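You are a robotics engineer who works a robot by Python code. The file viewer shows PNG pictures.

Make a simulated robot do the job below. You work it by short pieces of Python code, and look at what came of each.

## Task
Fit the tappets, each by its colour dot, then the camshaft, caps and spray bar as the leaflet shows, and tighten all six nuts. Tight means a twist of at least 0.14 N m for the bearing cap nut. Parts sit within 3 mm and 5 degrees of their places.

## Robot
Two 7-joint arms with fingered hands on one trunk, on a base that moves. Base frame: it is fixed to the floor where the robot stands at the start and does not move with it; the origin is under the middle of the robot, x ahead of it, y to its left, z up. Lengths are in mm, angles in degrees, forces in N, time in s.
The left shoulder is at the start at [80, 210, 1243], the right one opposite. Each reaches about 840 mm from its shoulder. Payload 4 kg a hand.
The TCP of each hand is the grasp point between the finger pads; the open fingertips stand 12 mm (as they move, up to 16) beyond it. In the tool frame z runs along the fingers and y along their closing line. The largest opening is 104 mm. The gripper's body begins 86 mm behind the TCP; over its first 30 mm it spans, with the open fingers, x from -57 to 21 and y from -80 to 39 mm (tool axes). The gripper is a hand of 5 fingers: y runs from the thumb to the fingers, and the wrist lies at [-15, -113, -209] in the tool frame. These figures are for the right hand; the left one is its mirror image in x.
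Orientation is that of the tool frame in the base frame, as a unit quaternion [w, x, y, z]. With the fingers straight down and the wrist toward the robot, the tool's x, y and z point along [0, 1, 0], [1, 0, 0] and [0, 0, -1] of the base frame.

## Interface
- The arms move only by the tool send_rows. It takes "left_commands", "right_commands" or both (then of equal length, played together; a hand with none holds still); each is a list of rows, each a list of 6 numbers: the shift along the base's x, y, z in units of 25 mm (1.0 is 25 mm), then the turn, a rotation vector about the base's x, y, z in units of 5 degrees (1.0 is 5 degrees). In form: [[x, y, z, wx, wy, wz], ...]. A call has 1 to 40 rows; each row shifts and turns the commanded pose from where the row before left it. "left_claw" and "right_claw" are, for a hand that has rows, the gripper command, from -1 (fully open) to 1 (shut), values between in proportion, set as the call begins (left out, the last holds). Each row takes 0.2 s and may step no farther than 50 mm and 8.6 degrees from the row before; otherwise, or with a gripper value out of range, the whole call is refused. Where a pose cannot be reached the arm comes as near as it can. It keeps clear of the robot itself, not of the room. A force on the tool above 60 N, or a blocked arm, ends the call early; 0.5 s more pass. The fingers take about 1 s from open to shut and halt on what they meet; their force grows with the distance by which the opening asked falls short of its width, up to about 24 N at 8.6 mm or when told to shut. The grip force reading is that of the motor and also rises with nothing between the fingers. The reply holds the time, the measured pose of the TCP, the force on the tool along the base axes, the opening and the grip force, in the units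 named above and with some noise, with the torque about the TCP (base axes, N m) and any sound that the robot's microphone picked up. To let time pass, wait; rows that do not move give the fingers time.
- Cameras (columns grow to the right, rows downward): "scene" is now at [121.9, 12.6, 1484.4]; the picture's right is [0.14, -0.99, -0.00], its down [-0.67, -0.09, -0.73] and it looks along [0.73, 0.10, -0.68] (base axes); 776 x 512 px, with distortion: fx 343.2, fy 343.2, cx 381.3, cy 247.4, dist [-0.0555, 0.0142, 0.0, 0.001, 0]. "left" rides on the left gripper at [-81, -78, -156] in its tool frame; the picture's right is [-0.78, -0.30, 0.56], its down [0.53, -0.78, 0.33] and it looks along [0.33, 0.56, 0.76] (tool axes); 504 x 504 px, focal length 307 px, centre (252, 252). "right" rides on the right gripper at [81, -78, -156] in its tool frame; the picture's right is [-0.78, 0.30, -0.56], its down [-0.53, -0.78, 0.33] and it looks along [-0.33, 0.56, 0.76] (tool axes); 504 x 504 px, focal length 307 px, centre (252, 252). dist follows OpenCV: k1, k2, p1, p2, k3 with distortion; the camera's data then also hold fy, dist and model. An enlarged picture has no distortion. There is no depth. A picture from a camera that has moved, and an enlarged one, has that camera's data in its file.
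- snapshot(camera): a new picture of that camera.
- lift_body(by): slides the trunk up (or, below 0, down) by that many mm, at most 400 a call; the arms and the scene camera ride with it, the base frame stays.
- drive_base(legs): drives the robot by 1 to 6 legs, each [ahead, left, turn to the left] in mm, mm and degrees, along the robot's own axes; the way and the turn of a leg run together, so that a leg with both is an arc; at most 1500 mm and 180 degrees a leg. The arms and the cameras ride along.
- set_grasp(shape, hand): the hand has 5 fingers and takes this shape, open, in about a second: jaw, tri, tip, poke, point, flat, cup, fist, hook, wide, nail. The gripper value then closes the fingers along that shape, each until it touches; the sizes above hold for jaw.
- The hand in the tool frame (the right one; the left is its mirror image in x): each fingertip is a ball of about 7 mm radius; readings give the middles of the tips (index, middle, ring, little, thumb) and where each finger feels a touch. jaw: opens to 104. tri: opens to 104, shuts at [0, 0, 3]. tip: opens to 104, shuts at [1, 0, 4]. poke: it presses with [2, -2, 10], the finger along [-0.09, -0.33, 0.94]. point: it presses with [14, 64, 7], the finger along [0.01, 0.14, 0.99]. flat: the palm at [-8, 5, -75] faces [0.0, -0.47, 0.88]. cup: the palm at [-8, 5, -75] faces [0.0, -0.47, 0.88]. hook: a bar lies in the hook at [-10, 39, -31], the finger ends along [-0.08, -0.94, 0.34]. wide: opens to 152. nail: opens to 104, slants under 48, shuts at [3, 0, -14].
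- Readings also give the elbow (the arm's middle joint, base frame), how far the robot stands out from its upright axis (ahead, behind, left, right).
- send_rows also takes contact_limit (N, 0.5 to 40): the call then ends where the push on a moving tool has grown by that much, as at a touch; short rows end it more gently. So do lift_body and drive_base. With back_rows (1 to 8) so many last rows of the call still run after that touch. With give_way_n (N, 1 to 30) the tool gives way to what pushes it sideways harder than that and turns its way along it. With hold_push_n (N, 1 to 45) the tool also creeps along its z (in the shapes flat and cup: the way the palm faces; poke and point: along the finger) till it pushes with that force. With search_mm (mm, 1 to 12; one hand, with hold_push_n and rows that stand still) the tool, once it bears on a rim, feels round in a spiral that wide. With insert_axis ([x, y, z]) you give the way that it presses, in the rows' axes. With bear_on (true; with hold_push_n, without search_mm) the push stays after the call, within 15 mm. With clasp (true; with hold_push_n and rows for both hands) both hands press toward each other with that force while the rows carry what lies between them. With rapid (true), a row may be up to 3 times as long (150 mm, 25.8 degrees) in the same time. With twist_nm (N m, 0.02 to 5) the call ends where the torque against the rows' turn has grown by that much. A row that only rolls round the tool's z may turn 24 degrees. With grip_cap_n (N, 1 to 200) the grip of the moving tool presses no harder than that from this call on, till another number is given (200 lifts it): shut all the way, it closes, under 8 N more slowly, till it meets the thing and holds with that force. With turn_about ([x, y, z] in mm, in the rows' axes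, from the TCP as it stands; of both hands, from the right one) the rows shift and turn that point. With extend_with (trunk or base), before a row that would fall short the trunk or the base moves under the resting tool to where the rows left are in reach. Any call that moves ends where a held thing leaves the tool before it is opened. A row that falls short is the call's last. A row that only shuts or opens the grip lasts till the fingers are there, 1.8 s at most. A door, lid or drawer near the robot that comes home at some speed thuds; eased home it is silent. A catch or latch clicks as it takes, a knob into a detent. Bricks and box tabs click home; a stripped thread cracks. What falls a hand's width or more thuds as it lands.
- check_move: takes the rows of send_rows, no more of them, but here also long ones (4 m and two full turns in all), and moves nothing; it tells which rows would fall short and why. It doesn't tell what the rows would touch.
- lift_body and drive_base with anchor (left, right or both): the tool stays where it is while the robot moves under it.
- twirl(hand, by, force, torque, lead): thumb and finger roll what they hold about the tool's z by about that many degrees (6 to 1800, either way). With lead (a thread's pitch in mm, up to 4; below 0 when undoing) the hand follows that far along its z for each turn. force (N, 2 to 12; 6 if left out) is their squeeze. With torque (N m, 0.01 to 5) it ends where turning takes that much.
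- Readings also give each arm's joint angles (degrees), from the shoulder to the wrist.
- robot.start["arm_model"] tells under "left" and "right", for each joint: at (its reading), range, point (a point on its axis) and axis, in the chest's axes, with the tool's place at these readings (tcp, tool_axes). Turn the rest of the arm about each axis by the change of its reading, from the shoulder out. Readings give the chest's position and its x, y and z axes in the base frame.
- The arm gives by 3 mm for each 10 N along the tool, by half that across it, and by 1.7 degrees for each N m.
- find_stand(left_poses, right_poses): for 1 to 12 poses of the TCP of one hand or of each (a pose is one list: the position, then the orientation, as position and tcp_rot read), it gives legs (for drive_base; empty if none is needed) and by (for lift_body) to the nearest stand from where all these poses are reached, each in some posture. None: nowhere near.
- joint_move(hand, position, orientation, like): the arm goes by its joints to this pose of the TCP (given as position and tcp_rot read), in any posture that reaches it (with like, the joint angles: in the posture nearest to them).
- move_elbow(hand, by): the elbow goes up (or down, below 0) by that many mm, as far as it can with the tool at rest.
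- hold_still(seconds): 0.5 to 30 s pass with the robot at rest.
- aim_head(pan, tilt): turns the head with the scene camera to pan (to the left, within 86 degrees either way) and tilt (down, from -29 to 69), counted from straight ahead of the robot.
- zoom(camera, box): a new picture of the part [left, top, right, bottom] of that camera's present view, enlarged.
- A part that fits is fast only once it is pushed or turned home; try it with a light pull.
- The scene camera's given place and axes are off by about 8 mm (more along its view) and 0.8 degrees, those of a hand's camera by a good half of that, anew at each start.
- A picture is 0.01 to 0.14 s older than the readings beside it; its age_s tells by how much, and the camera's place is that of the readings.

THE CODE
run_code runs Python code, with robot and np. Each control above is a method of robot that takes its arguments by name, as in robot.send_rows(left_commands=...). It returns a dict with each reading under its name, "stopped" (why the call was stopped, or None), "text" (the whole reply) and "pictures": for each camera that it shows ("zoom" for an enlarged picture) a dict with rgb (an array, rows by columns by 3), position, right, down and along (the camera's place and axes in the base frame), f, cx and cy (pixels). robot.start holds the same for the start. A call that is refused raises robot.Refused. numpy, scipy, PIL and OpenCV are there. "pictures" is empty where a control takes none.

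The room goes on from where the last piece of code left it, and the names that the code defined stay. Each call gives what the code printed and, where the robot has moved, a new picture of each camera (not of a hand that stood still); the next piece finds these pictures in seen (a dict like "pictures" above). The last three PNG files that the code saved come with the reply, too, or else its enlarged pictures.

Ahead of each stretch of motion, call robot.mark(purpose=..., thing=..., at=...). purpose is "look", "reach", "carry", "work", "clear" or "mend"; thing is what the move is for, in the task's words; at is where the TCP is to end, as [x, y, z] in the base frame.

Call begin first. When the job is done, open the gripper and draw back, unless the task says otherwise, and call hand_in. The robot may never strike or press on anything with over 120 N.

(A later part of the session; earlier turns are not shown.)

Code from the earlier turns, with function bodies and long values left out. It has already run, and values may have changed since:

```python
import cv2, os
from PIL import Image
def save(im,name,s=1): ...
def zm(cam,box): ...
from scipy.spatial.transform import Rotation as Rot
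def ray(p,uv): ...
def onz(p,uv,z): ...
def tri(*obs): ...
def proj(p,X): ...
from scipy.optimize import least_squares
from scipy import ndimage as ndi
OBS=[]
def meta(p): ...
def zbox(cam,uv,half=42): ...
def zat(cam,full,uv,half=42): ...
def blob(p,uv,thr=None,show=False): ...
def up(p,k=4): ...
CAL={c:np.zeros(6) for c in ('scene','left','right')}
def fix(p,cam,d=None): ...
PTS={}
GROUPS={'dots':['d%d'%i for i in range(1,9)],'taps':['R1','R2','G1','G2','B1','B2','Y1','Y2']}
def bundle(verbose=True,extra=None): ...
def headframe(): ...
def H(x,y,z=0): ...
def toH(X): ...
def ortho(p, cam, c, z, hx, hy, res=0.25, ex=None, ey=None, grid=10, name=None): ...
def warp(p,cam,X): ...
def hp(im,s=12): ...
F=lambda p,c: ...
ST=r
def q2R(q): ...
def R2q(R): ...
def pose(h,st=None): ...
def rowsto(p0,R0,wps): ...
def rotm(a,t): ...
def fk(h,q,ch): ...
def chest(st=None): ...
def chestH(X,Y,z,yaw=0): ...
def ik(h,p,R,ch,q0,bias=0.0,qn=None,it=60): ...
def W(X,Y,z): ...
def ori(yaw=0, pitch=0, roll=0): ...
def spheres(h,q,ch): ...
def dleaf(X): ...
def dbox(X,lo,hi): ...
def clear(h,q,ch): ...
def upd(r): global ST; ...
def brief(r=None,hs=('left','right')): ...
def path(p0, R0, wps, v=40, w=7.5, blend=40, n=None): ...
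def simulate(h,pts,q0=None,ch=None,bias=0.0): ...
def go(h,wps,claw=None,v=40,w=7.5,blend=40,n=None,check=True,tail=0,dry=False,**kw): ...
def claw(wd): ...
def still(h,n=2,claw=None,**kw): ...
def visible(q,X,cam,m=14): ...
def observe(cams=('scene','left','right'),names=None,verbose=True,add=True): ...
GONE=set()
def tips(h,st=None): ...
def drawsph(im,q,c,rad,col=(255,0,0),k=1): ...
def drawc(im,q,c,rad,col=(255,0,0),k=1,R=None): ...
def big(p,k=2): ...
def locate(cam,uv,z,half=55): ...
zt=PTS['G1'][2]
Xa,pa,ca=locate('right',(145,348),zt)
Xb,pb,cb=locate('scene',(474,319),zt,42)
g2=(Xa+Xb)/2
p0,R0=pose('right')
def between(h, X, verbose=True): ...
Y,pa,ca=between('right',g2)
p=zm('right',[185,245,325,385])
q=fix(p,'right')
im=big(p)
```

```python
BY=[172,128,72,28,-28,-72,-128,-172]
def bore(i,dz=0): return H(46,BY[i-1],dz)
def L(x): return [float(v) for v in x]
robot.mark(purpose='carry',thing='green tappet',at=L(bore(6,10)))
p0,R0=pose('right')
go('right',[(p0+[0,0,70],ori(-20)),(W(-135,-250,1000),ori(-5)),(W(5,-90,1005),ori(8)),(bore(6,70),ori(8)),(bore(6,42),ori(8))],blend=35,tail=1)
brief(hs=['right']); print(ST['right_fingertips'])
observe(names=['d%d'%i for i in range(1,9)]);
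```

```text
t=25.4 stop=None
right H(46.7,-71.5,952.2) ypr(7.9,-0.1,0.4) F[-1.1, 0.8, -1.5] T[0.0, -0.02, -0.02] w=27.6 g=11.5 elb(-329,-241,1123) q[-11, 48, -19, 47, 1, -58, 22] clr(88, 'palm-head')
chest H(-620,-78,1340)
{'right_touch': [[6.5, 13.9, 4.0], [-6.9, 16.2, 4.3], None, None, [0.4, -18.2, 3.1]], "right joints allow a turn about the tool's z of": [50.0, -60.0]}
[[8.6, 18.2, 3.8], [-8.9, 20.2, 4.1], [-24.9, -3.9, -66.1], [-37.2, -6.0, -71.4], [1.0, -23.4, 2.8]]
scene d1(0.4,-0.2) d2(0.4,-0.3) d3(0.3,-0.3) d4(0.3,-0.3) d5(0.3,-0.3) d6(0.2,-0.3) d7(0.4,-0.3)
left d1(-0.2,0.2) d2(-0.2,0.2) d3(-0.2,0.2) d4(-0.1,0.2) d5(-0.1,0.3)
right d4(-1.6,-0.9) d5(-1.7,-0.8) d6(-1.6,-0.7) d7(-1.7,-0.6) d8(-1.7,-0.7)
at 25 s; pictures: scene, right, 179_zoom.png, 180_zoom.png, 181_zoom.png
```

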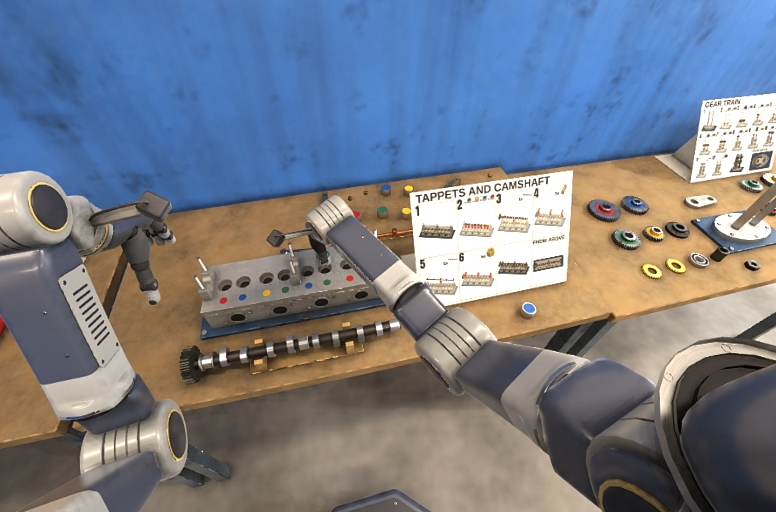

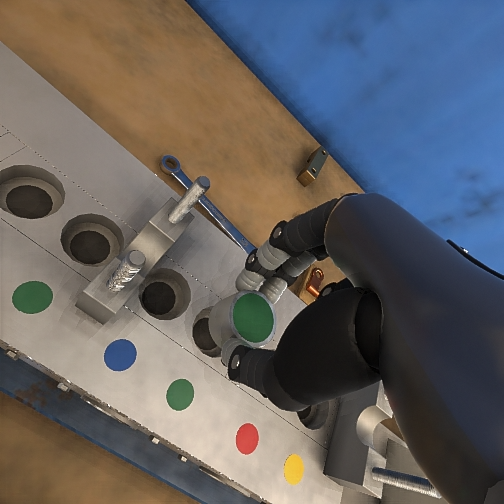

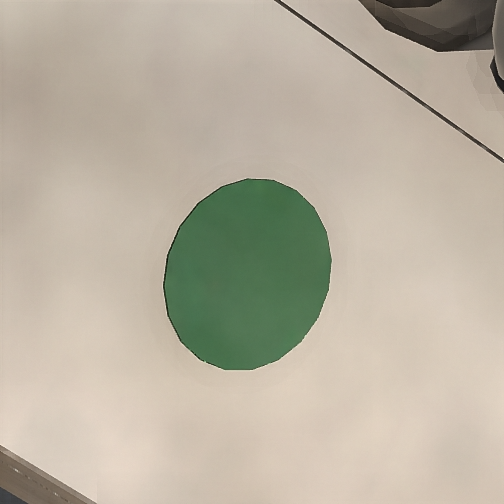

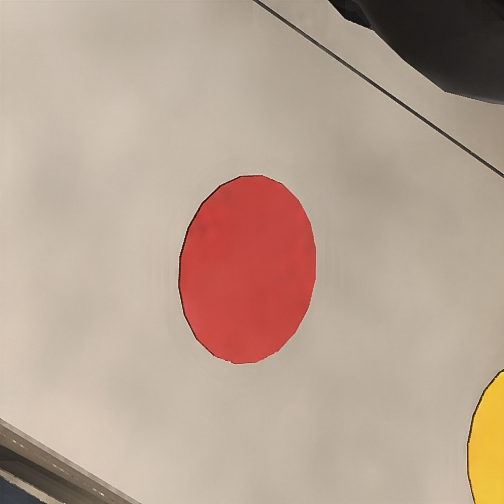

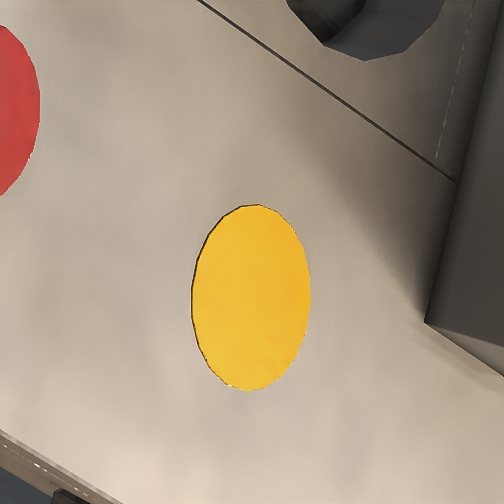

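```python
V=bundle(); HC,HX,HY=headframe(); YAW0=np.degrees(np.arctan2(HX[1],HX[0]))
pp,R=pose('right')
obs=[]
for cam in ('right','left','scene'):
    full=robot.snapshot(camera=cam)['pictures'][cam]; uv=proj(fix(full,cam),pp+[0,0,1.7])
    print(cam,uv)
    p=zm(cam,zbox(cam,uv,55 if cam=='right' else 42)); q=fix(p,cam); im=big(p)
    drawc(im,q,pp+[0,0,1.7],16.8,k=2,col=(0,255,255)); drawc(im,q,pp+[0,0,1.7-26],17.2,k=2,col=(0,255,255)); drawc(im,q,bore(6),17.7,k=2,col=(255,0,255))
    for c in tips('right')[[0,1,4]]: drawsph(im,q,c,7,k=2)
    Image.fromarray(im).save({'right':'a','left':'b','scene':'c'}[cam]+'.png')
```

```text
scene [ 0.62 -0.22 -7.73  0.34  0.3   0.52] +- [1.37 2.04 2.11 0.1  0.07 0.06]
left [-0.17  2.82  1.   -0.03 -0.08  0.34] +- [1.73 1.34 2.21 0.1  0.15 0.08]
right [ 2.51 -4.23  6.3  -0.13 -0.34 -0.06] +- [1.66 1.27 2.11 0.08 0.09 0.07]
B1 [1214.33  381.18  847.6 ] +- [1.48 1.28 2.58]
B2 [655.15 171.4  847.57] +- [1.05 1.01 2.58]
G1 [1107.17  423.78  847.61] +- [1.27 1.18 2.58]
G2 [665.65 254.69 847.65] +- [1.03 1.01 2.58]
R1 [1110.32  510.82  847.61] +- [1.25 1.17 2.58]
R2 [951.67   2.18 847.61] +- [2.19 1.54 2.58]
Y1 [1081.83  351.53  847.61] +- [1.27 1.2  2.58]
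Y2 [1189.21  307.65  847.6 ] +- [1.48 1.3  2.58]
d1 [837.66 886.93 907.6 ] +- [1.1  1.06 2.62]
d2 [835.47 842.9  907.58] +- [1.08 1.04 2.62]
d3 [832.59 786.93 907.59] +- [1.06 1.02 2.62]
d4 [830.36 742.91 907.57] +- [1.03 1.02 2.61]
d5 [827.48 686.98 907.61] +- [1.03 1.02 2.61]
d6 [825.22 643.04 907.56] +- [1.02 1.02 2.61]
d7 [822.32 587.15 907.6 ] +- [1.02 1.02 2.61]
d8 [820.05 543.22 907.63] +- [1.02 1.03 2.61]
rms 0.15701939319810596 []
{('left', 0): [-0.17, 0.04, 0.08, -0.01, -0.03, 0.0], ('left', 1): [0.08, -0.01, 0.03, -0.03, -0.0, -0.01], ('left', 2): [0.02, 0.05, -0.05, 0.02, 0.02, 0.01], ('left', 5): [0.06, -0.03, -0.05, 0.01, 0.01, 0.01], ('right', 0): [0.0, 0.0, 0.0, 0.0, 0.0, 0.0], ('right', 1): [-0.03, 0.03, 0.01, -0.03, -0.05, -0.0], ('right', 2): [-0.1, 0.56, -0.09, -0.03, 0.03, -0.01], ('right', 3): [0.15, -0.09, 0.04, 0.01, 0.01, -0.0], ('right', 5): [0.02, -0.56, 0.08, 0.05, -0.01, 0.01], ('scene', 0): [0.12, -0.05, -0.03, 0.03, 0.02, 0.02], ('scene', 1): [-0.01, -0.02, 0.02, 0.01, 0.0, -0.0], ('scene', 2): [-0.07, 0.03, -0.01, -0.02, -0.01, -0.0], ('scene', 5): [-0.04, 0.04, 0.01, -0.01, -0.01, -0.01]}
right [250.65 316.4 ]
left [475.45 126.1 ]
scene [321.64 255.72]
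at 25 s; pictures: a.png, b.png, c.png
```

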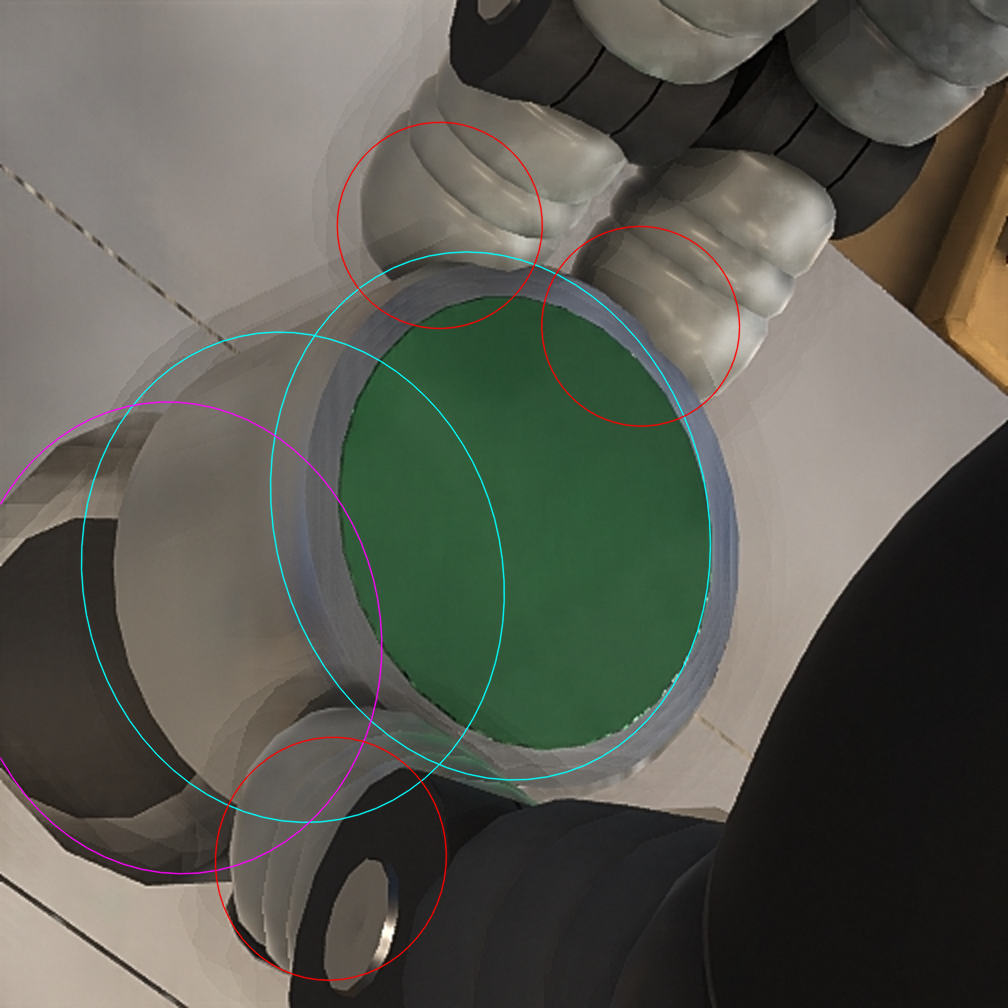

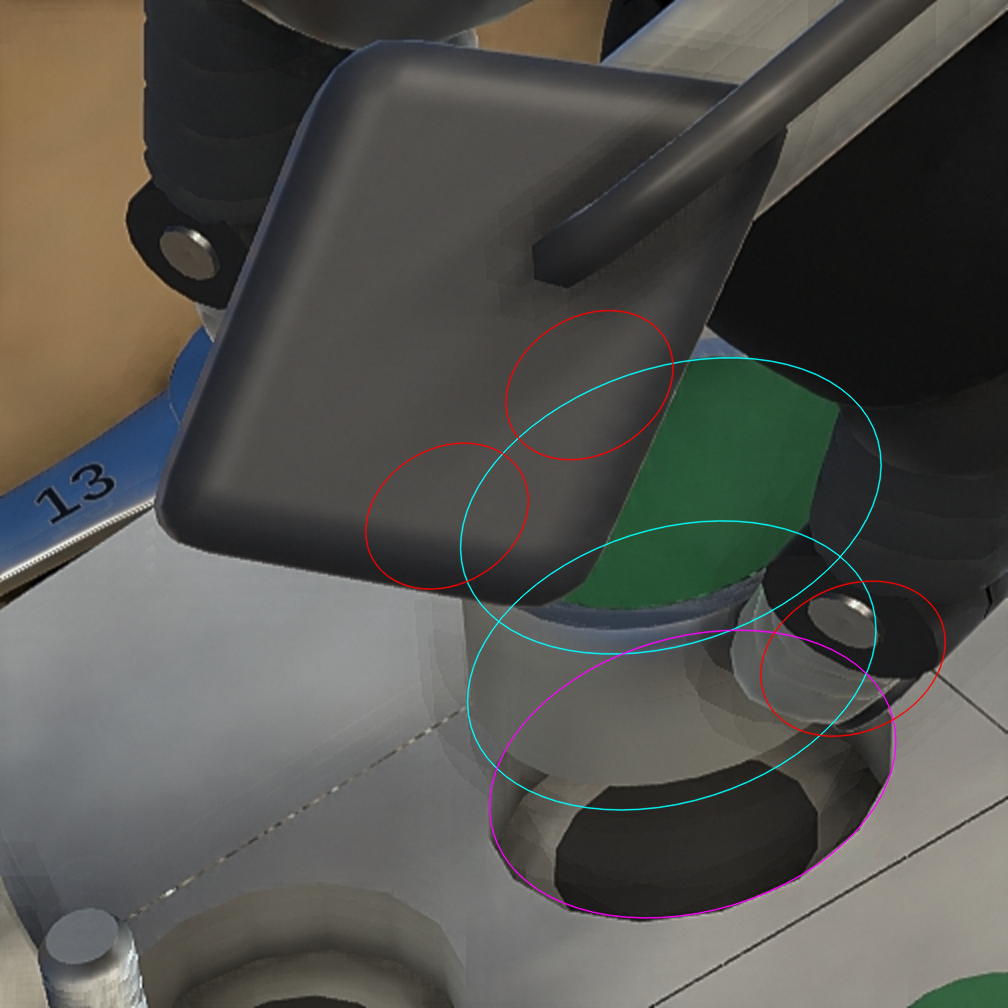

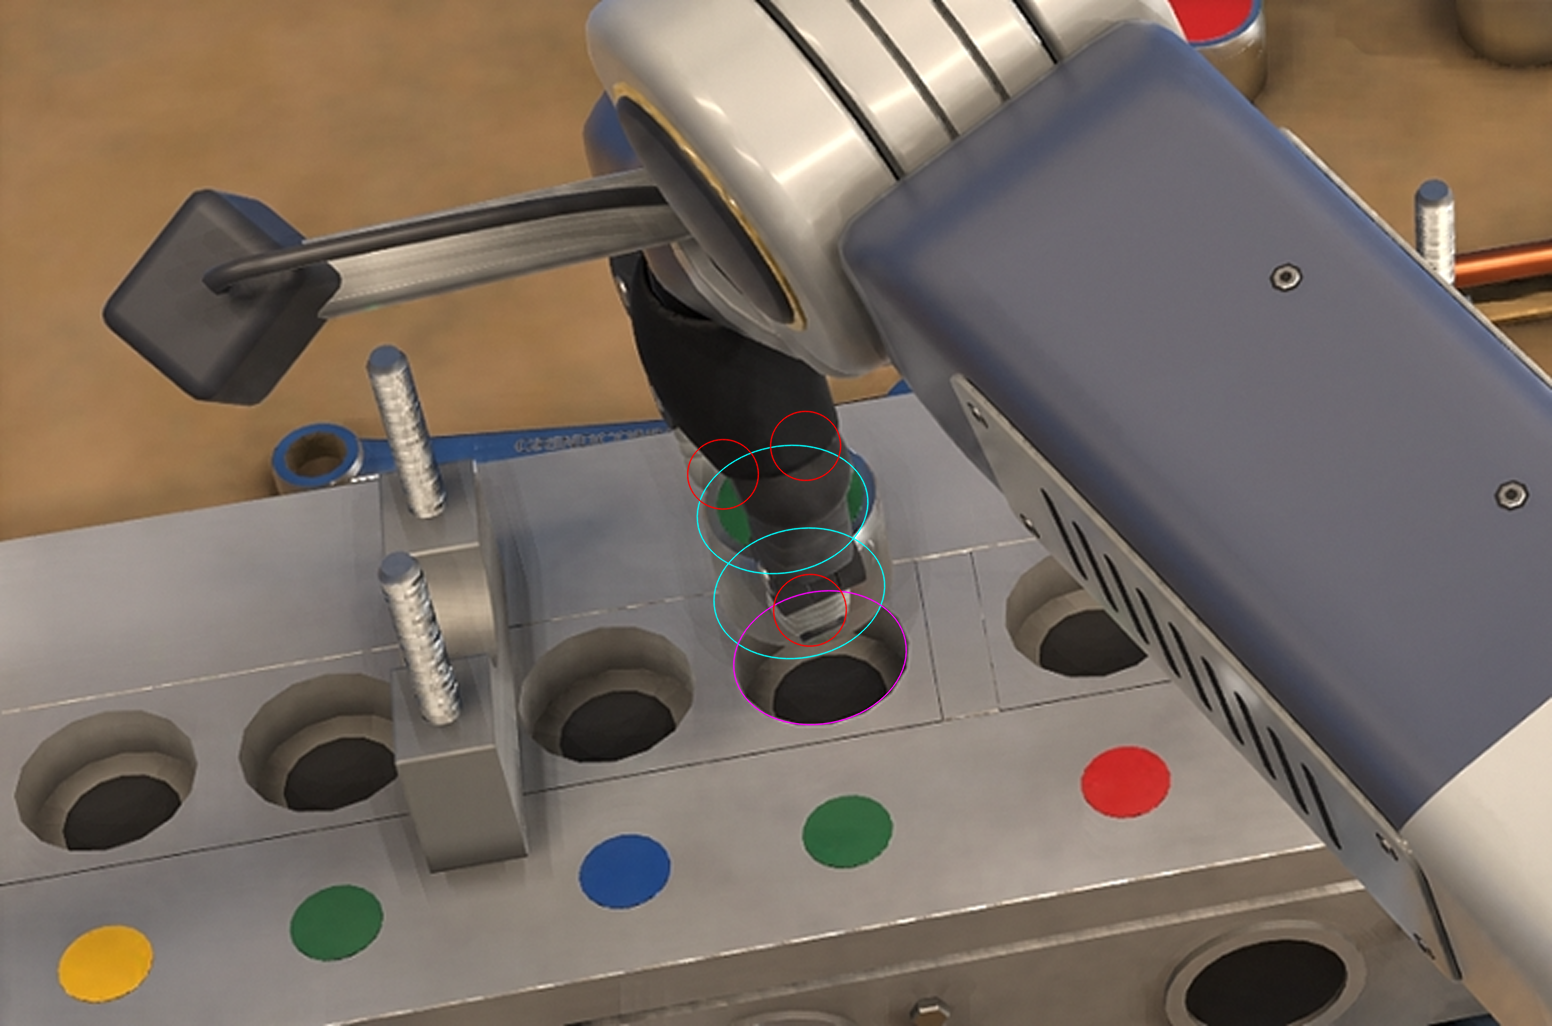

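```python
def viewfix(cam,names=None,sig=(0.8,0.08),verbose=True):
    # pose of this very view against the colour dots
    n0=len(OBS); observe((cam,),names or GROUPS['dots'],verbose=False); ob=OBS[n0:]
    def res(x):
        r=[(proj(fix(p,cam,CAL[cam]+x),PTS[n])-uv)/p['f']/0.0002 for _,_,p,n,uv in ob]
        return np.concatenate(r+[x/np.array([sig[0]]*3+[sig[1]]*3)])
    x=least_squares(res,np.zeros(6)).x
    if verbose: print(cam,'view',x,[o[3] for o in ob])
    return CAL[cam]+x
X0=pp+[0,0,1.7]; ob=[]
DV={c:viewfix(c) for c in ('right','left','scene')}
for cam,sh in (('right',None),('left',(1,-26)),('scene',(6,-10))):
    full=robot.snapshot(camera=cam)['pictures'][cam]; uv=proj(fix(full,cam),X0)
    p=zm(cam,zbox(cam,uv,55 if cam=='right' else 42)); u=proj(fix(p,cam),X0)
    if sh is None: u,rr,e=blob(p,u); print('rr',rr,e); rr_r=rr; pr=p
    else: u=u+np.array(sh)/2
    ob.append((fix(p,cam,DV[cam]),u))
for o in (ob,ob[:2],[ob[0],ob[2]]):
    X,e=tri(*o); print(toH(X),e,'tool',R.inv().apply(X-pp),'r',rr_r*(ob[0][0]['position'][2]-X[2]))
print(toH(pp))
```

```text
right view [ 0.12 -0.56  0.08  0.05 -0.03  0.02] ['d4', 'd5', 'd6', 'd7', 'd8']
left view [ 0.11 -0.05 -0.1   0.01  0.01  0.02] ['d1', 'd2', 'd3', 'd4', 'd5']
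scene view [-0.08  0.09  0.04 -0.01 -0.01 -0.01] ['d1', 'd2', 'd3', 'd4', 'd5', 'd6', 'd7']
rr 0.09477322250008731 0.005536705539029083
[ 47.78 -71.69  47.74] [0.2, 0.4, 0.2] tool [-1.39  0.82 -3.15] r 14.26847698521301
[ 45.28 -69.8   52.14] [0.1, 0.1] tool [ 0.86 -1.4  -7.53] r 13.851549505460783
[ 47.53 -71.68  47.75] [0.0, 0.0] tool [-1.35  0.57 -3.15] r 14.268100815241688
[ 46.77 -70.4   44.61]
at 25 s; pictures: 211_zoom.png, 213_zoom.png, 215_zoom.png
```

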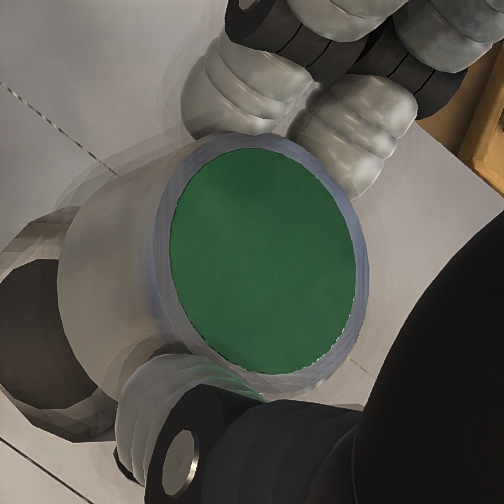

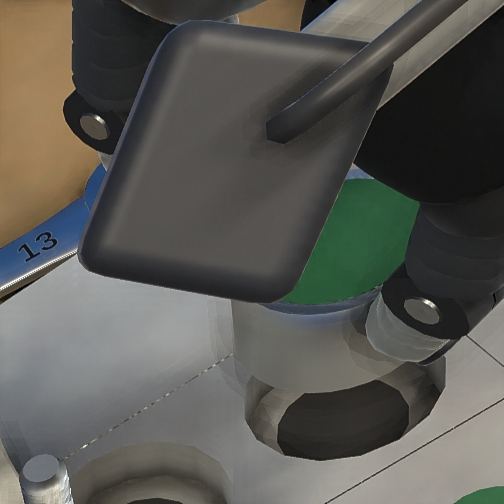

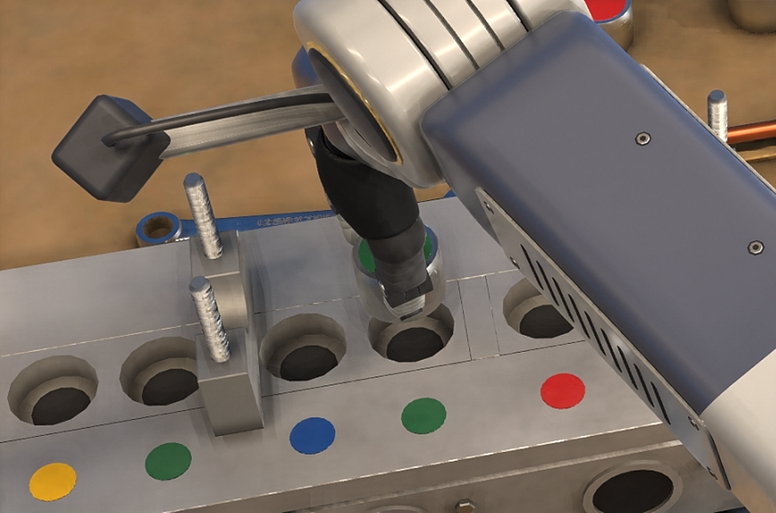

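```python
RT=14.27
def held(h,verbose=True):
    # top centre of the held tappet, against the dots, from the hand camera
    dv=viewfix(h,verbose=False); pp,R=pose(h); X0=pp+[0,0,2.5]
    full=robot.snapshot(camera=h)['pictures'][h]; uv=proj(fix(full,h),X0)
    p=zm(h,zbox(h,uv,55)); q=fix(p,h,dv); u,rr,e=blob(p,proj(q,X0))
    X=onz(q,u,q['position'][2]-RT/rr)
    if verbose: print('tappet top H',toH(X),'tool',R.inv().apply(X-pp),'e',round(e,4))
    return X
def rel(h,d,n=None,v=20,R=None,tail=1,**kw):
    p0,R0=pose(h); return go(h,[(p0+np.array(d,float),R0 if R is None else R)],v=v,n=n,tail=tail,check=False,**kw)
X=held('right')
rel('right',bore(6,26+3)-X,v=10,contact_limit=4)
brief(hs=['right']); X=held('right')
```

```text
tappet top H [ 47.56 -71.7   47.72] tool [-1.37  0.6  -3.12] e 0.0057
t=26.6 stop=None
right H(46.7,-72.8,931.9) ypr(7.9,-0.1,0.4) F[-0.1, 0.2, -1.1] T[-0.01, 0.0, -0.02] w=27.7 g=11.9 elb(-333,-242,1119) q[-12, 47, -19, 45, 0, -55, 23] clr(67, 'palm-head')
chest H(-620,-76,1340)
{'right_touch': [[5.7, 15.0, 3.6], [-7.3, 15.6, 4.3], None, None, [-0.1, -17.6, 2.6]], "right joints allow a turn about the tool's z of": [50.0, -60.0]}
tappet top H [ 46.12 -73.83  27.36] tool [-0.91 -0.72 -3.06] e 0.0054
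at 27 s; pictures: scene, right, 229_zoom.png, 230_zoom.png, 232_zoom.png
```

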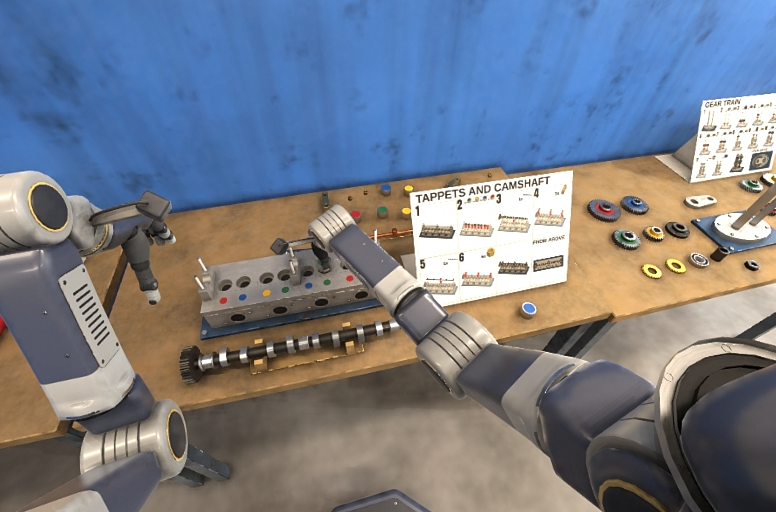

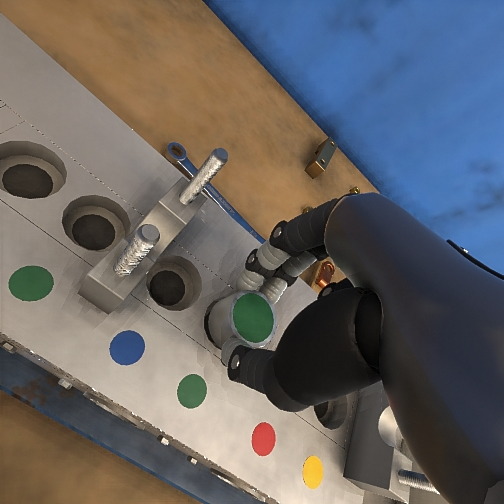

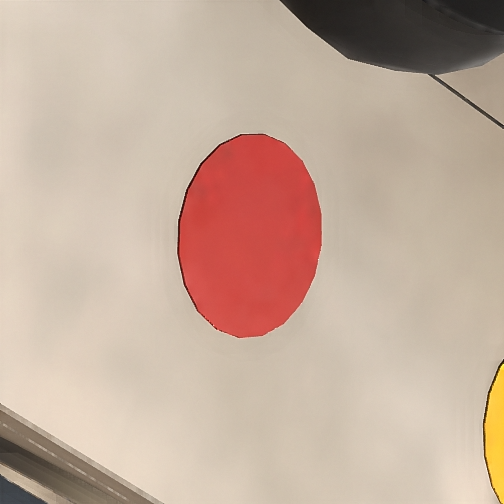

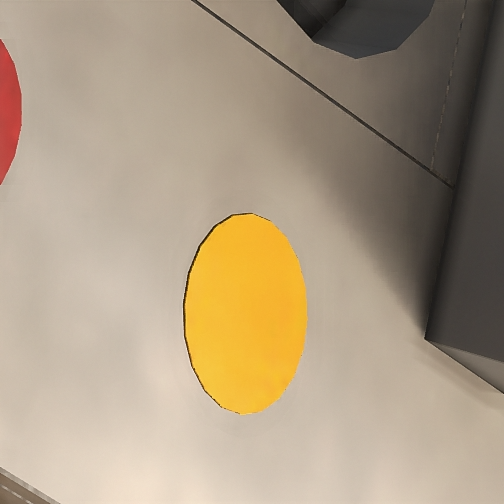

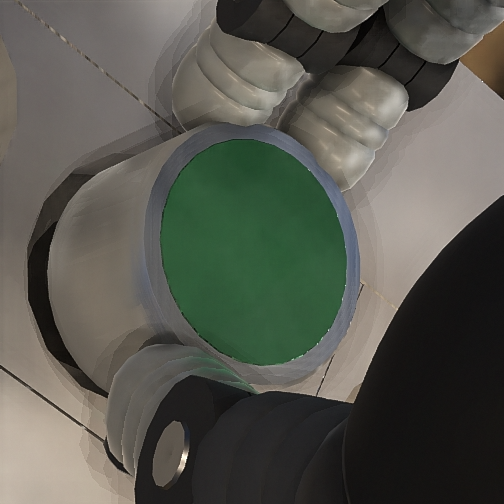

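```python
d=bore(6)-X; d[2]=0
rows=[[*L(d/25),0,0,0],[0]*6]+[[0,0,-3.0/25,0,0,0]]*6
upd(robot.send_rows(right_commands=rows,contact_limit=4))
brief(hs=['right']); X=held('right')
```

```text
t=29.0 stop=stopped in row 8 (right hand): the force on the tool changed by as much as was asked; the commanded pose now lies on the row's line, as far along as the tool got
right H(44.3,-69.7,917.1) ypr(7.9,-0.1,0.4) F[1.1, -1.5, 0.5] T[-0.02, 0.01, -0.02] w=25.6 g=11.7 elb(-336,-239,1121) q[-12, 47, -19, 42, 0, -52, 24] clr(52, 'palm-head')
chest H(-620,-77,1340)
{'right_touch': [[6.1, 14.2, 3.4], [-7.2, 16.0, 4.2], None, None, [0.8, -19.5, 3.6]], "right joints allow a turn about the tool's z of": [50.0, -60.0], 'stopped in row 8 (right hand)': "the force on the tool changed by as much as was asked; the commanded pose now lies on the row's line, as far along as the tool got"}
tappet top H [ 45.34 -71.05  13.11] tool [-1.42  0.81 -3.62] e 0.005
at 29 s; pictures: scene, right, 239_zoom.png, 240_zoom.png, 242_zoom.png
```

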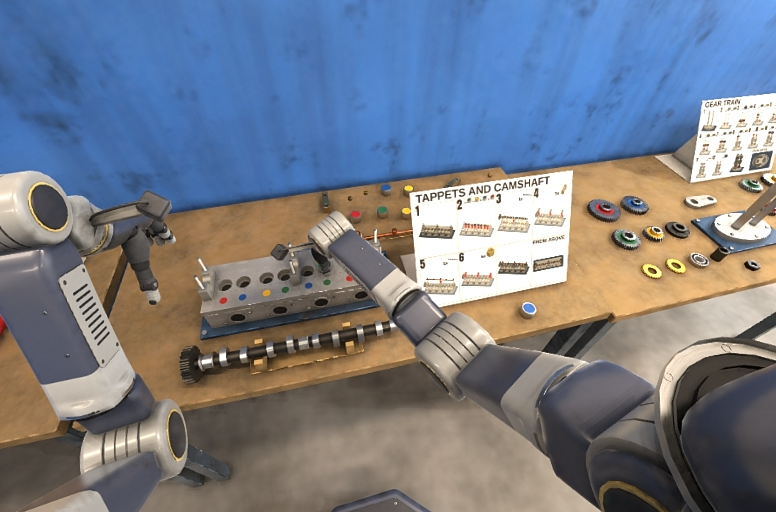

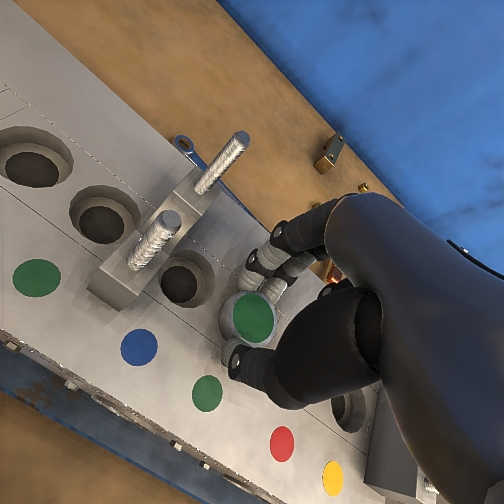

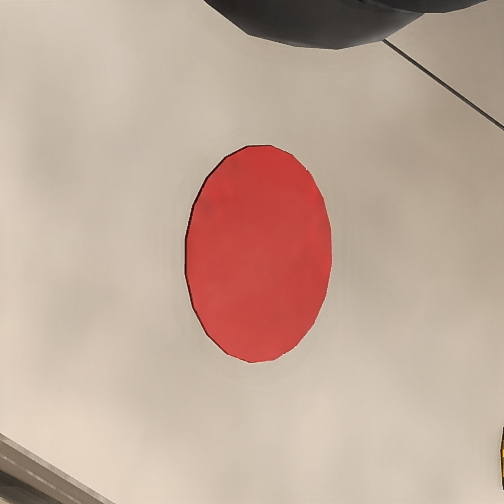

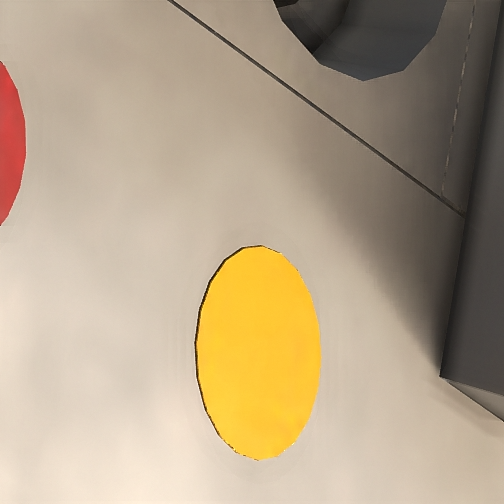

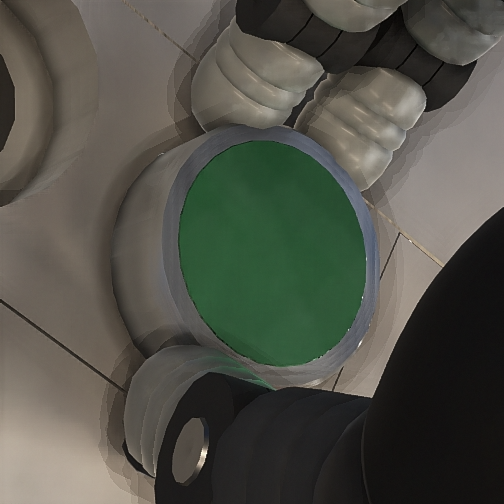

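```python
robot.mark(purpose='clear',thing='green tappet',at=L(bore(6,40)))
still('right',n=1,claw=claw(46))
brief(hs=['right']); X=held('right')
b2=PTS['B2'].copy()
robot.mark(purpose='reach',thing='blue tappet',at=L(b2))
p0,R0=pose('right'); Rg=ori(-30,0,7)
go('right',[(p0+[0,0,85],R0),(W(-60,-130,1020),ori(0,0,2)),(W(-150,-330,1000),ori(-15,0,4)),(b2+[-5,25,110],Rg),(b2+[0,0,42],Rg)],claw=claw(56),blend=40,tail=1)
brief(hs=['right']); observe(('right',),['B2']);
PTS['T6']=bore(6,12); observe(('scene','left'),['T6'],add=False); del PTS['T6']
save(zm('scene',[260,225,389,310])['rgb'],'a.png',1.5)
```

```text
t=31.2 stop=None
right H(44.1,-69.7,916.6) ypr(7.9,-0.1,0.4) F[0.3, -0.3, 1.0] T[0.0, -0.01, 0.01] w=47.5 g=0.0 elb(-336,-240,1122) q[-12, 47, -19, 42, 0, -52, 24] clr(52, 'palm-head')
chest H(-620,-76,1340)
{'left_mean force': [-0.25, 0.13, 0.13], 'right_mean force': [-0.13, -0.3, 1.38], 'right_touch': [[13.5, 31.1, 12.1], [-13.4, 28.5, 12.2], None, None, None], "right joints allow a turn about the tool's z of": [50.0, -60.0]}
tappet top H [ 45.42 -71.35  12.45] tool [-1.75  1.04 -3.46] e 0.0039
t=35.8 stop=None
right H(-143.7,-552.5,890.5) ypr(-29.7,0.1,6.7) F[-0.7, -0.6, -0.5] T[0.02, 0.03, -0.04] w=54.8 g=0.1 elb(-471,-320,1048) q[35, 17, 12, 79, 13, -61, -16] clr(71, 'fing-leaflet')
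chest H(-620,-77,1340)
{"right joints allow a turn about the tool's z of": [140.0, -100.0]}
right B2(-1.2,-1.4)
scene T6(-0.2,0.2)
left T6(-1.4,0.8)
at 36 s; pictures: scene, right, a.png
```

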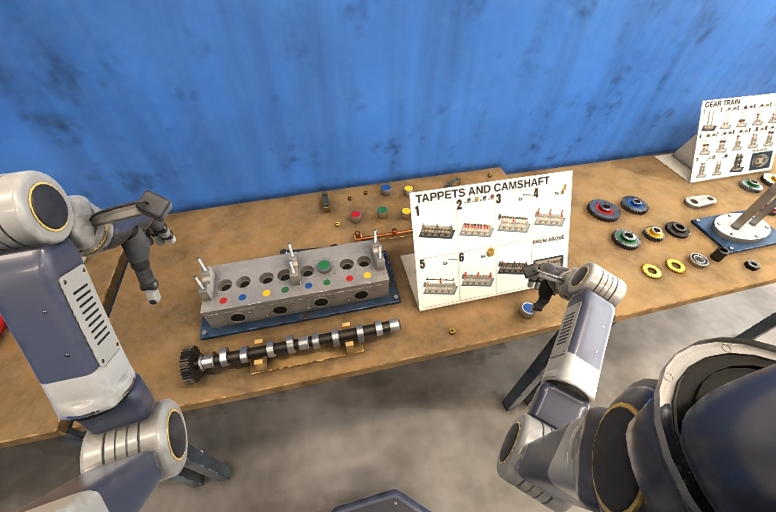

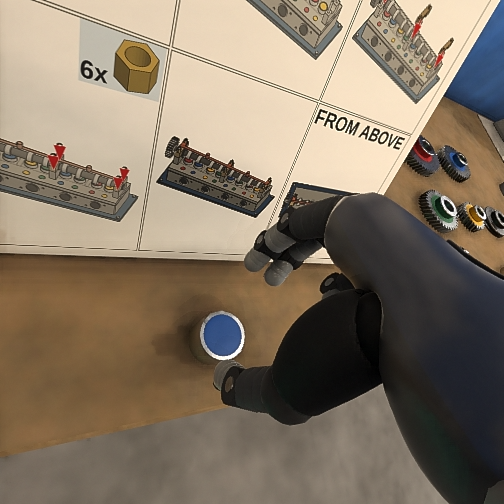

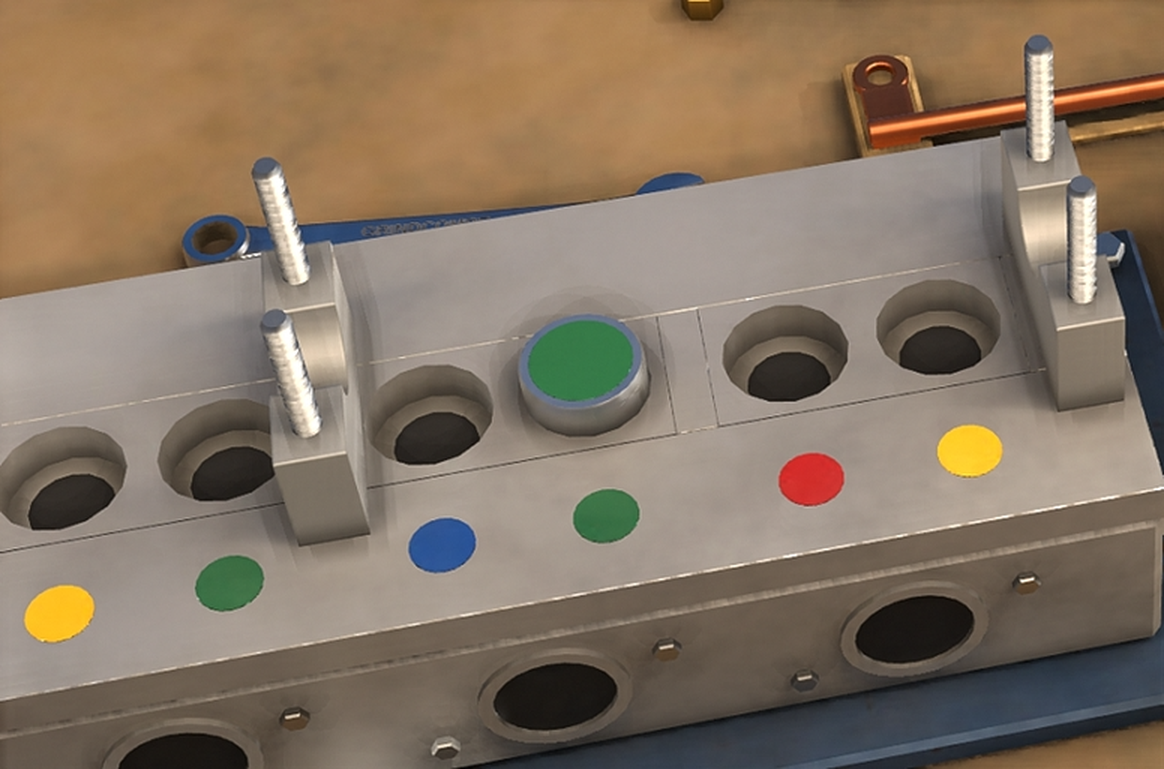

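```python
def bundle(verbose=True,extra=None):
    names=sorted({o[3] for o in OBS}); views=sorted({(o[0],o[1]) for o in OBS}); cams=['scene','left','right']; nv=len(views)
    X0=[PTS[n] for n in names]; vi={v:i for i,v in enumerate(views)}; ni={n:i for i,n in enumerate(names)}
    pos=np.array([o[2]['position'] for o in OBS],float); M=[]; xy=[]
    for cam,v,p,n,uv in OBS:
        q=fix(p,cam,np.zeros(6)); m=np.stack([q['right'],q['down'],q['along']],1); M.append(m); d=ray(q,uv)[1]@m; xy.append(d[:2]/d[2])
    M=np.array(M); xy=np.array(xy); ci=np.array([cams.index(o[0]) for o in OBS]); wi=np.array([vi[(o[0],o[1])] for o in OBS]); pi=np.array([ni[o[3]] for o in OBS])
    sc=np.array([[5,5,8,.5,.5,.5],[3,3,4,.3,.3,.3],[3,3,4,.3,.3,.3]])
    def res(x):
        C=x[:18].reshape(3,6); V=x[18:18+6*nv].reshape(nv,6); P=x[18+6*nv:].reshape(-1,3)
        d=C[ci]+V[wi]; c=np.einsum('nij,ni->nj',M,P[pi]-pos)-d[:,:3]; c=Rot.from_rotvec(np.radians(d[:,3:])).inv().apply(c)
        r=[((c[:,:2]/c[:,2:]-xy)/0.0003).ravel(),(C/sc).ravel(),(V/np.array([.7,.7,.7,.06,.06,.06])).ravel()]
        for g in GROUPS.values():
            zs=np.array([P[ni[n]][2] for n in g if n in ni]); r.append((zs-zs.mean())/0.15)
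        r.append([(P[ni['d6']][2]-904.9)/0.4])
        return np.concatenate(r)
    x0=np.concatenate([CAL[c] for c in cams]+[np.zeros(6*nv)]+X0)
    sol=least_squares(res,x0,loss='soft_l1',f_scale=2.0,x_scale='jac'); x=sol.x
    for i,c in enumerate(cams): CAL[c]=x[6*i:6*i+6].copy()
    for n in names: PTS[n]=x[18+6*nv+3*ni[n]:21+6*nv+3*ni[n]].copy()
    global HC,HX,HY,YAW0
    HC,HX,HY=headframe(); YAW0=np.degrees(np.arctan2(HX[1],HX[0]))
    if verbose:
        sd=np.sqrt(np.diag(np.linalg.pinv(sol.jac.T@sol.jac)))
        for i,c in enumerate(cams): print(c,CAL[c],'+-',sd[6*i:6*i+6])
        r=res(x)[:2*len(OBS)].reshape(-1,2); print('rms',np.sqrt((r**2).mean()),'HC',HC,YAW0,'ztap',PTS['G1'][2],'view sd',x[18:18+6*nv].reshape(nv,6).std(0))
bundle()
b2=PTS['B2'].copy(); Y,_,_=between('right',b2); print(toH(b2))
go('right',[(Y+[0,0,-0.5],Rg)],v=16,tail=1)
brief(hs=['right']); Y,_,_=between('right',b2)
```

```text
scene [-0.13  2.54 -6.58  0.39  0.34  0.52] +- [1.28 1.48 1.11 0.09 0.07 0.06]
left [ 1.27  4.68  2.78  0.06 -0.09  0.34] +- [1.28 1.18 1.03 0.1  0.13 0.08]
right [ 0.56 -3.24  7.45 -0.12 -0.3  -0.02] +- [0.98 1.04 0.78 0.08 0.09 0.07]
rms 0.16318792870307008 HC [828.6  715.2  904.99] -2.959263642342707 ztap 845.2649177456134 view sd [0.31 0.38 0.32 0.03 0.02 0.02]
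right [-146.48 -552.48] r 14.61 e 0.004
in tool [-6.71 -3.12 44.78]
[-145.84 -551.94  -59.75]
t=37.0 stop=None
right H(-148.1,-553.3,844.5) ypr(-30.1,-0.2,7.3) F[0.3, 0.2, 0.0] T[-0.01, 0.0, 0.0] w=54.8 g=0.1 elb(-477,-320,1044) q[36, 16, 12, 71, 15, -54, -19] clr(52, 'fing-leaflet')
chest H(-620,-78,1340)
{"right joints allow a turn about the tool's z of": [130.0, -90.0]}
right [-146.13 -551.52] r 14.71 e 0.004
in tool [ 2.61  0.84 -0.41]
at 37 s; pictures: scene, right, 265_zoom.png, 270_zoom.png
```

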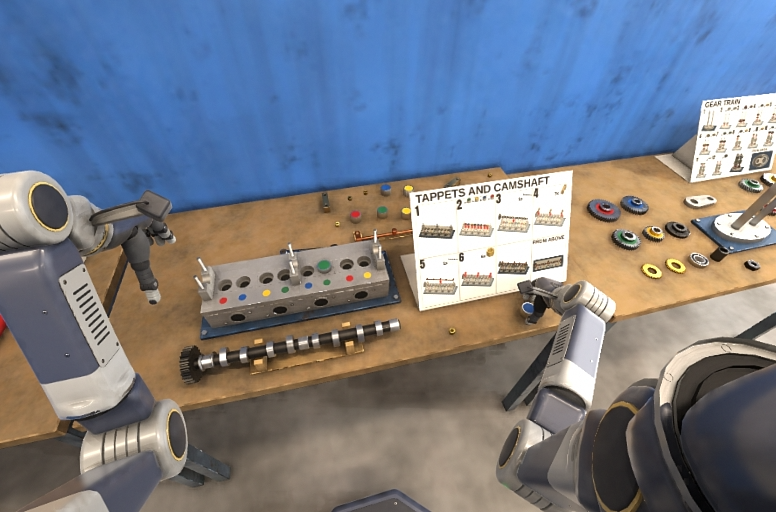

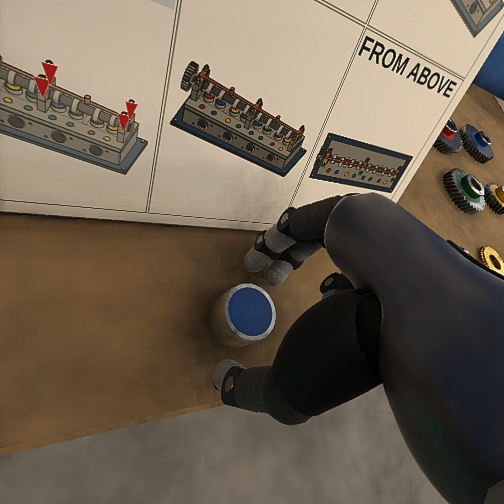

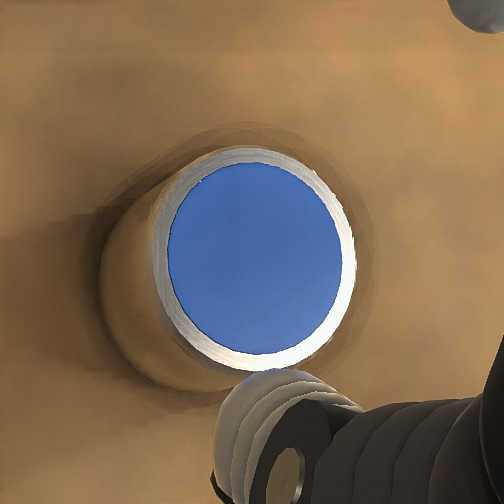

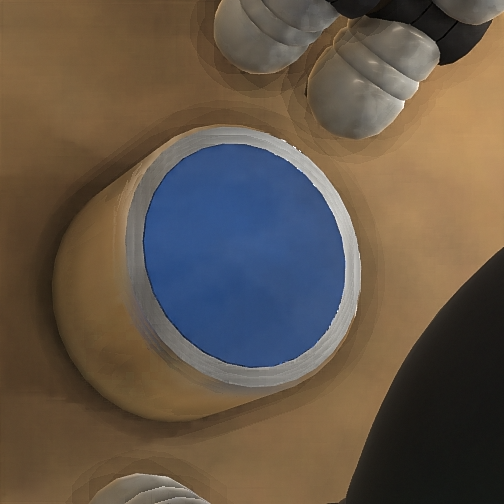

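```python
def disc(p,q,u,R0=14.5):
    # sub-pixel circle of the coloured disc, on a level plane 150 mm under the camera
    u,rr,e=blob(p,u); z0=q['position'][2]-150; c=onz(q,u,z0); r0=rr*150
    lab=cv2.cvtColor(p['rgb'].astype(np.float32)/255,cv2.COLOR_RGB2LAB); col=np.median(lab[int(u[1])-8:int(u[1])+8,int(u[0])-8:int(u[0])+8].reshape(-1,3),0)
    s=(lab[...,1]*col[1]+lab[...,2]*col[2])/(col[1]**2+col[2]**2)
    t=np.linspace(0,2*np.pi,120,endpoint=False); rs=r0*np.linspace(.92,1.08,65)
    X=c+np.stack([np.cos(t)[:,None]*rs,np.sin(t)[:,None]*rs,0*t[:,None]*rs],-1)
    uv=proj(q,X.reshape(-1,3)).reshape(120,65,2); pr=ndi.map_coordinates(s,[uv[...,1]-.5,uv[...,0]-.5],order=1)
    g=-ndi.gaussian_filter1d(pr,2.5,axis=1,order=1); k=g.argmax(1); P=X[np.arange(120),k][:,:2]
    f=lambda x:np.hypot(*(P-x[:2]).T)-x[2]
    x=least_squares(f,[c[0],c[1],r0],loss='cauchy',f_scale=0.05).x
    return proj(q,[x[0],x[1],z0]),x[2]/150,np.median(np.abs(f(x)))
def seetop(h,X0,dv=None):
    full=robot.snapshot(camera=h)['pictures'][h]; uv=proj(fix(full,h),X0)
    p=zm(h,zbox(h,uv,55)); q=fix(p,h,dv); u,rr,e=disc(p,q,proj(q,X0)); return q,u,rr,e
q,u,rr,e=seetop('right',Y); RT=rr*(q['position'][2]-Y[2]); print('RT',RT,e)
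pp,R=pose('right'); d=Y-pp; d[2]=0
upd(robot.send_rows(right_commands=[[*L(d/25),0,0,0],[0]*6,[0]*6,[0]*6],right_claw=1,grip_cap_n=12))
brief(hs=['right']); print(ST['right_fingertips'])
q,u,rr,e=seetop('right',Y); print('RT',rr*(q['position'][2]-Y[2]),e); pp,R=pose('right'); print(R.inv().apply(onz(q,u,Y[2])-pp))
```

```text
RT 14.393140675508823 0.02326265975991859
t=38.3 stop=None
right H(-145.5,-550.7,843.9) ypr(-30.1,-0.1,7.2) F[0.6, -0.5, 0.8] T[-0.01, 0.0, 0.0] w=29.0 g=1.9 elb(-479,-315,1044) q[35, 16, 12, 71, 15, -53, -19] clr(49, 'fing-leaflet')
chest H(-620,-78,1340)
{'left_mean force': [-0.04, -0.52, 0.18], 'right_mean force': [0.05, 0.08, 0.02], 'right_touch': [[5.4, 13.9, 3.7], [-6.6, 15.1, 4.5], None, None, [-0.7, -19.1, 3.5]], "right joints allow a turn about the tool's z of": [130.0, -90.0]}
[[9.2, 19.3, 3.8], [-8.8, 19.8, 5.1], [-24.7, -7.1, -54.9], [-35.5, -7.7, -61.1], [-0.8, -25.2, 3.4]]
RT 14.361249832289205 0.018494981248949216
[-0.19 -2.04 -1.37]
at 38 s; pictures: scene, right, 273_zoom.png, 276_zoom.png
```

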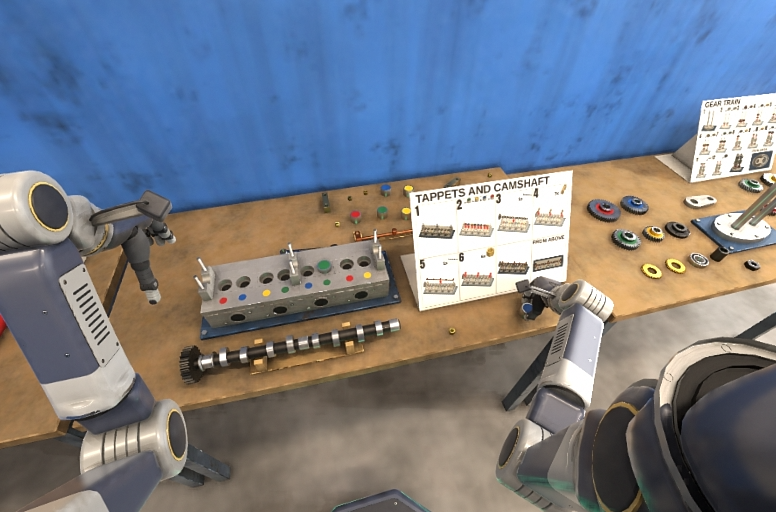

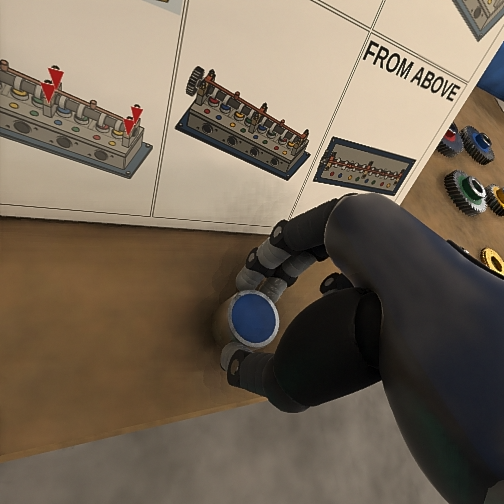

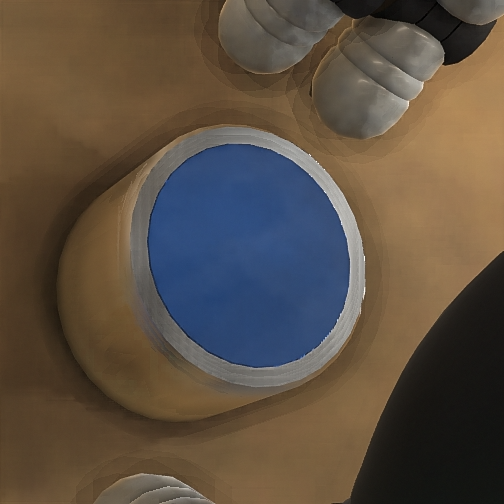

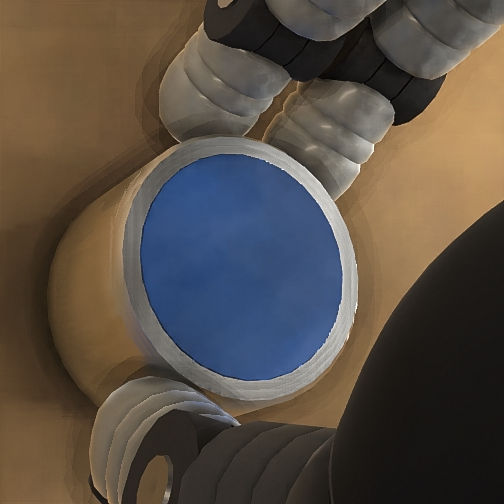

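```python
RT=14.38
def held(h,verbose=True):
    dv=viewfix(h,verbose=False); pp,R=pose(h)
    q,u,rr,e=seetop(h,pp+[0,0,1.5],dv); X=onz(q,u,q['position'][2]-RT/rr)
    if verbose: print('tappet top H',toH(X),'tool',R.inv().apply(X-pp),'e',round(e,4))
    return X
still('right',n=1,claw=1,grip_cap_n=12); print(ST['right_gripper_force'])
robot.mark(purpose='carry',thing='blue tappet',at=L(bore(5,12)))
p0,R0=pose('right'); Rp=ori(4,0,7)
go('right',[(p0+[0,0,70],R0),(W(-150,-300,1000),ori(-10,0,7)),(W(-60,-130,1020),Rp),(W(46,-58,1005),Rp),(W(46,-45,965),Rp),(W(46,-34,946),Rp)],blend=30,tail=1)
brief(hs=['right']); X=held('right')
save(zm('scene',[245,205,374,290])['rgb'],'a.png',1.5)
```

```text
9.0
t=43.5 stop=None
right H(46.2,-32.2,947.5) ypr(4.1,0.1,7.0) F[0.9, -0.4, 0.1] T[-0.01, 0.01, 0.02] w=27.8 g=12.0 elb(-331,-228,1131) q[-15, 49, -17, 43, 2, -55, 30] clr(80, 'palm-head')
chest H(-621,-77,1340)
{'right_touch': [[6.3, 13.7, 2.0], [-7.5, 16.1, 3.7], None, None, [-0.8, -17.9, 3.6]], "right joints allow a turn about the tool's z of": [50.0, -60.0]}
tappet top H [ 46.26 -34.18  42.42] tool [-2.01 -0.11 -0.15] e 0.1386
at 44 s; pictures: scene, right, a.png
```

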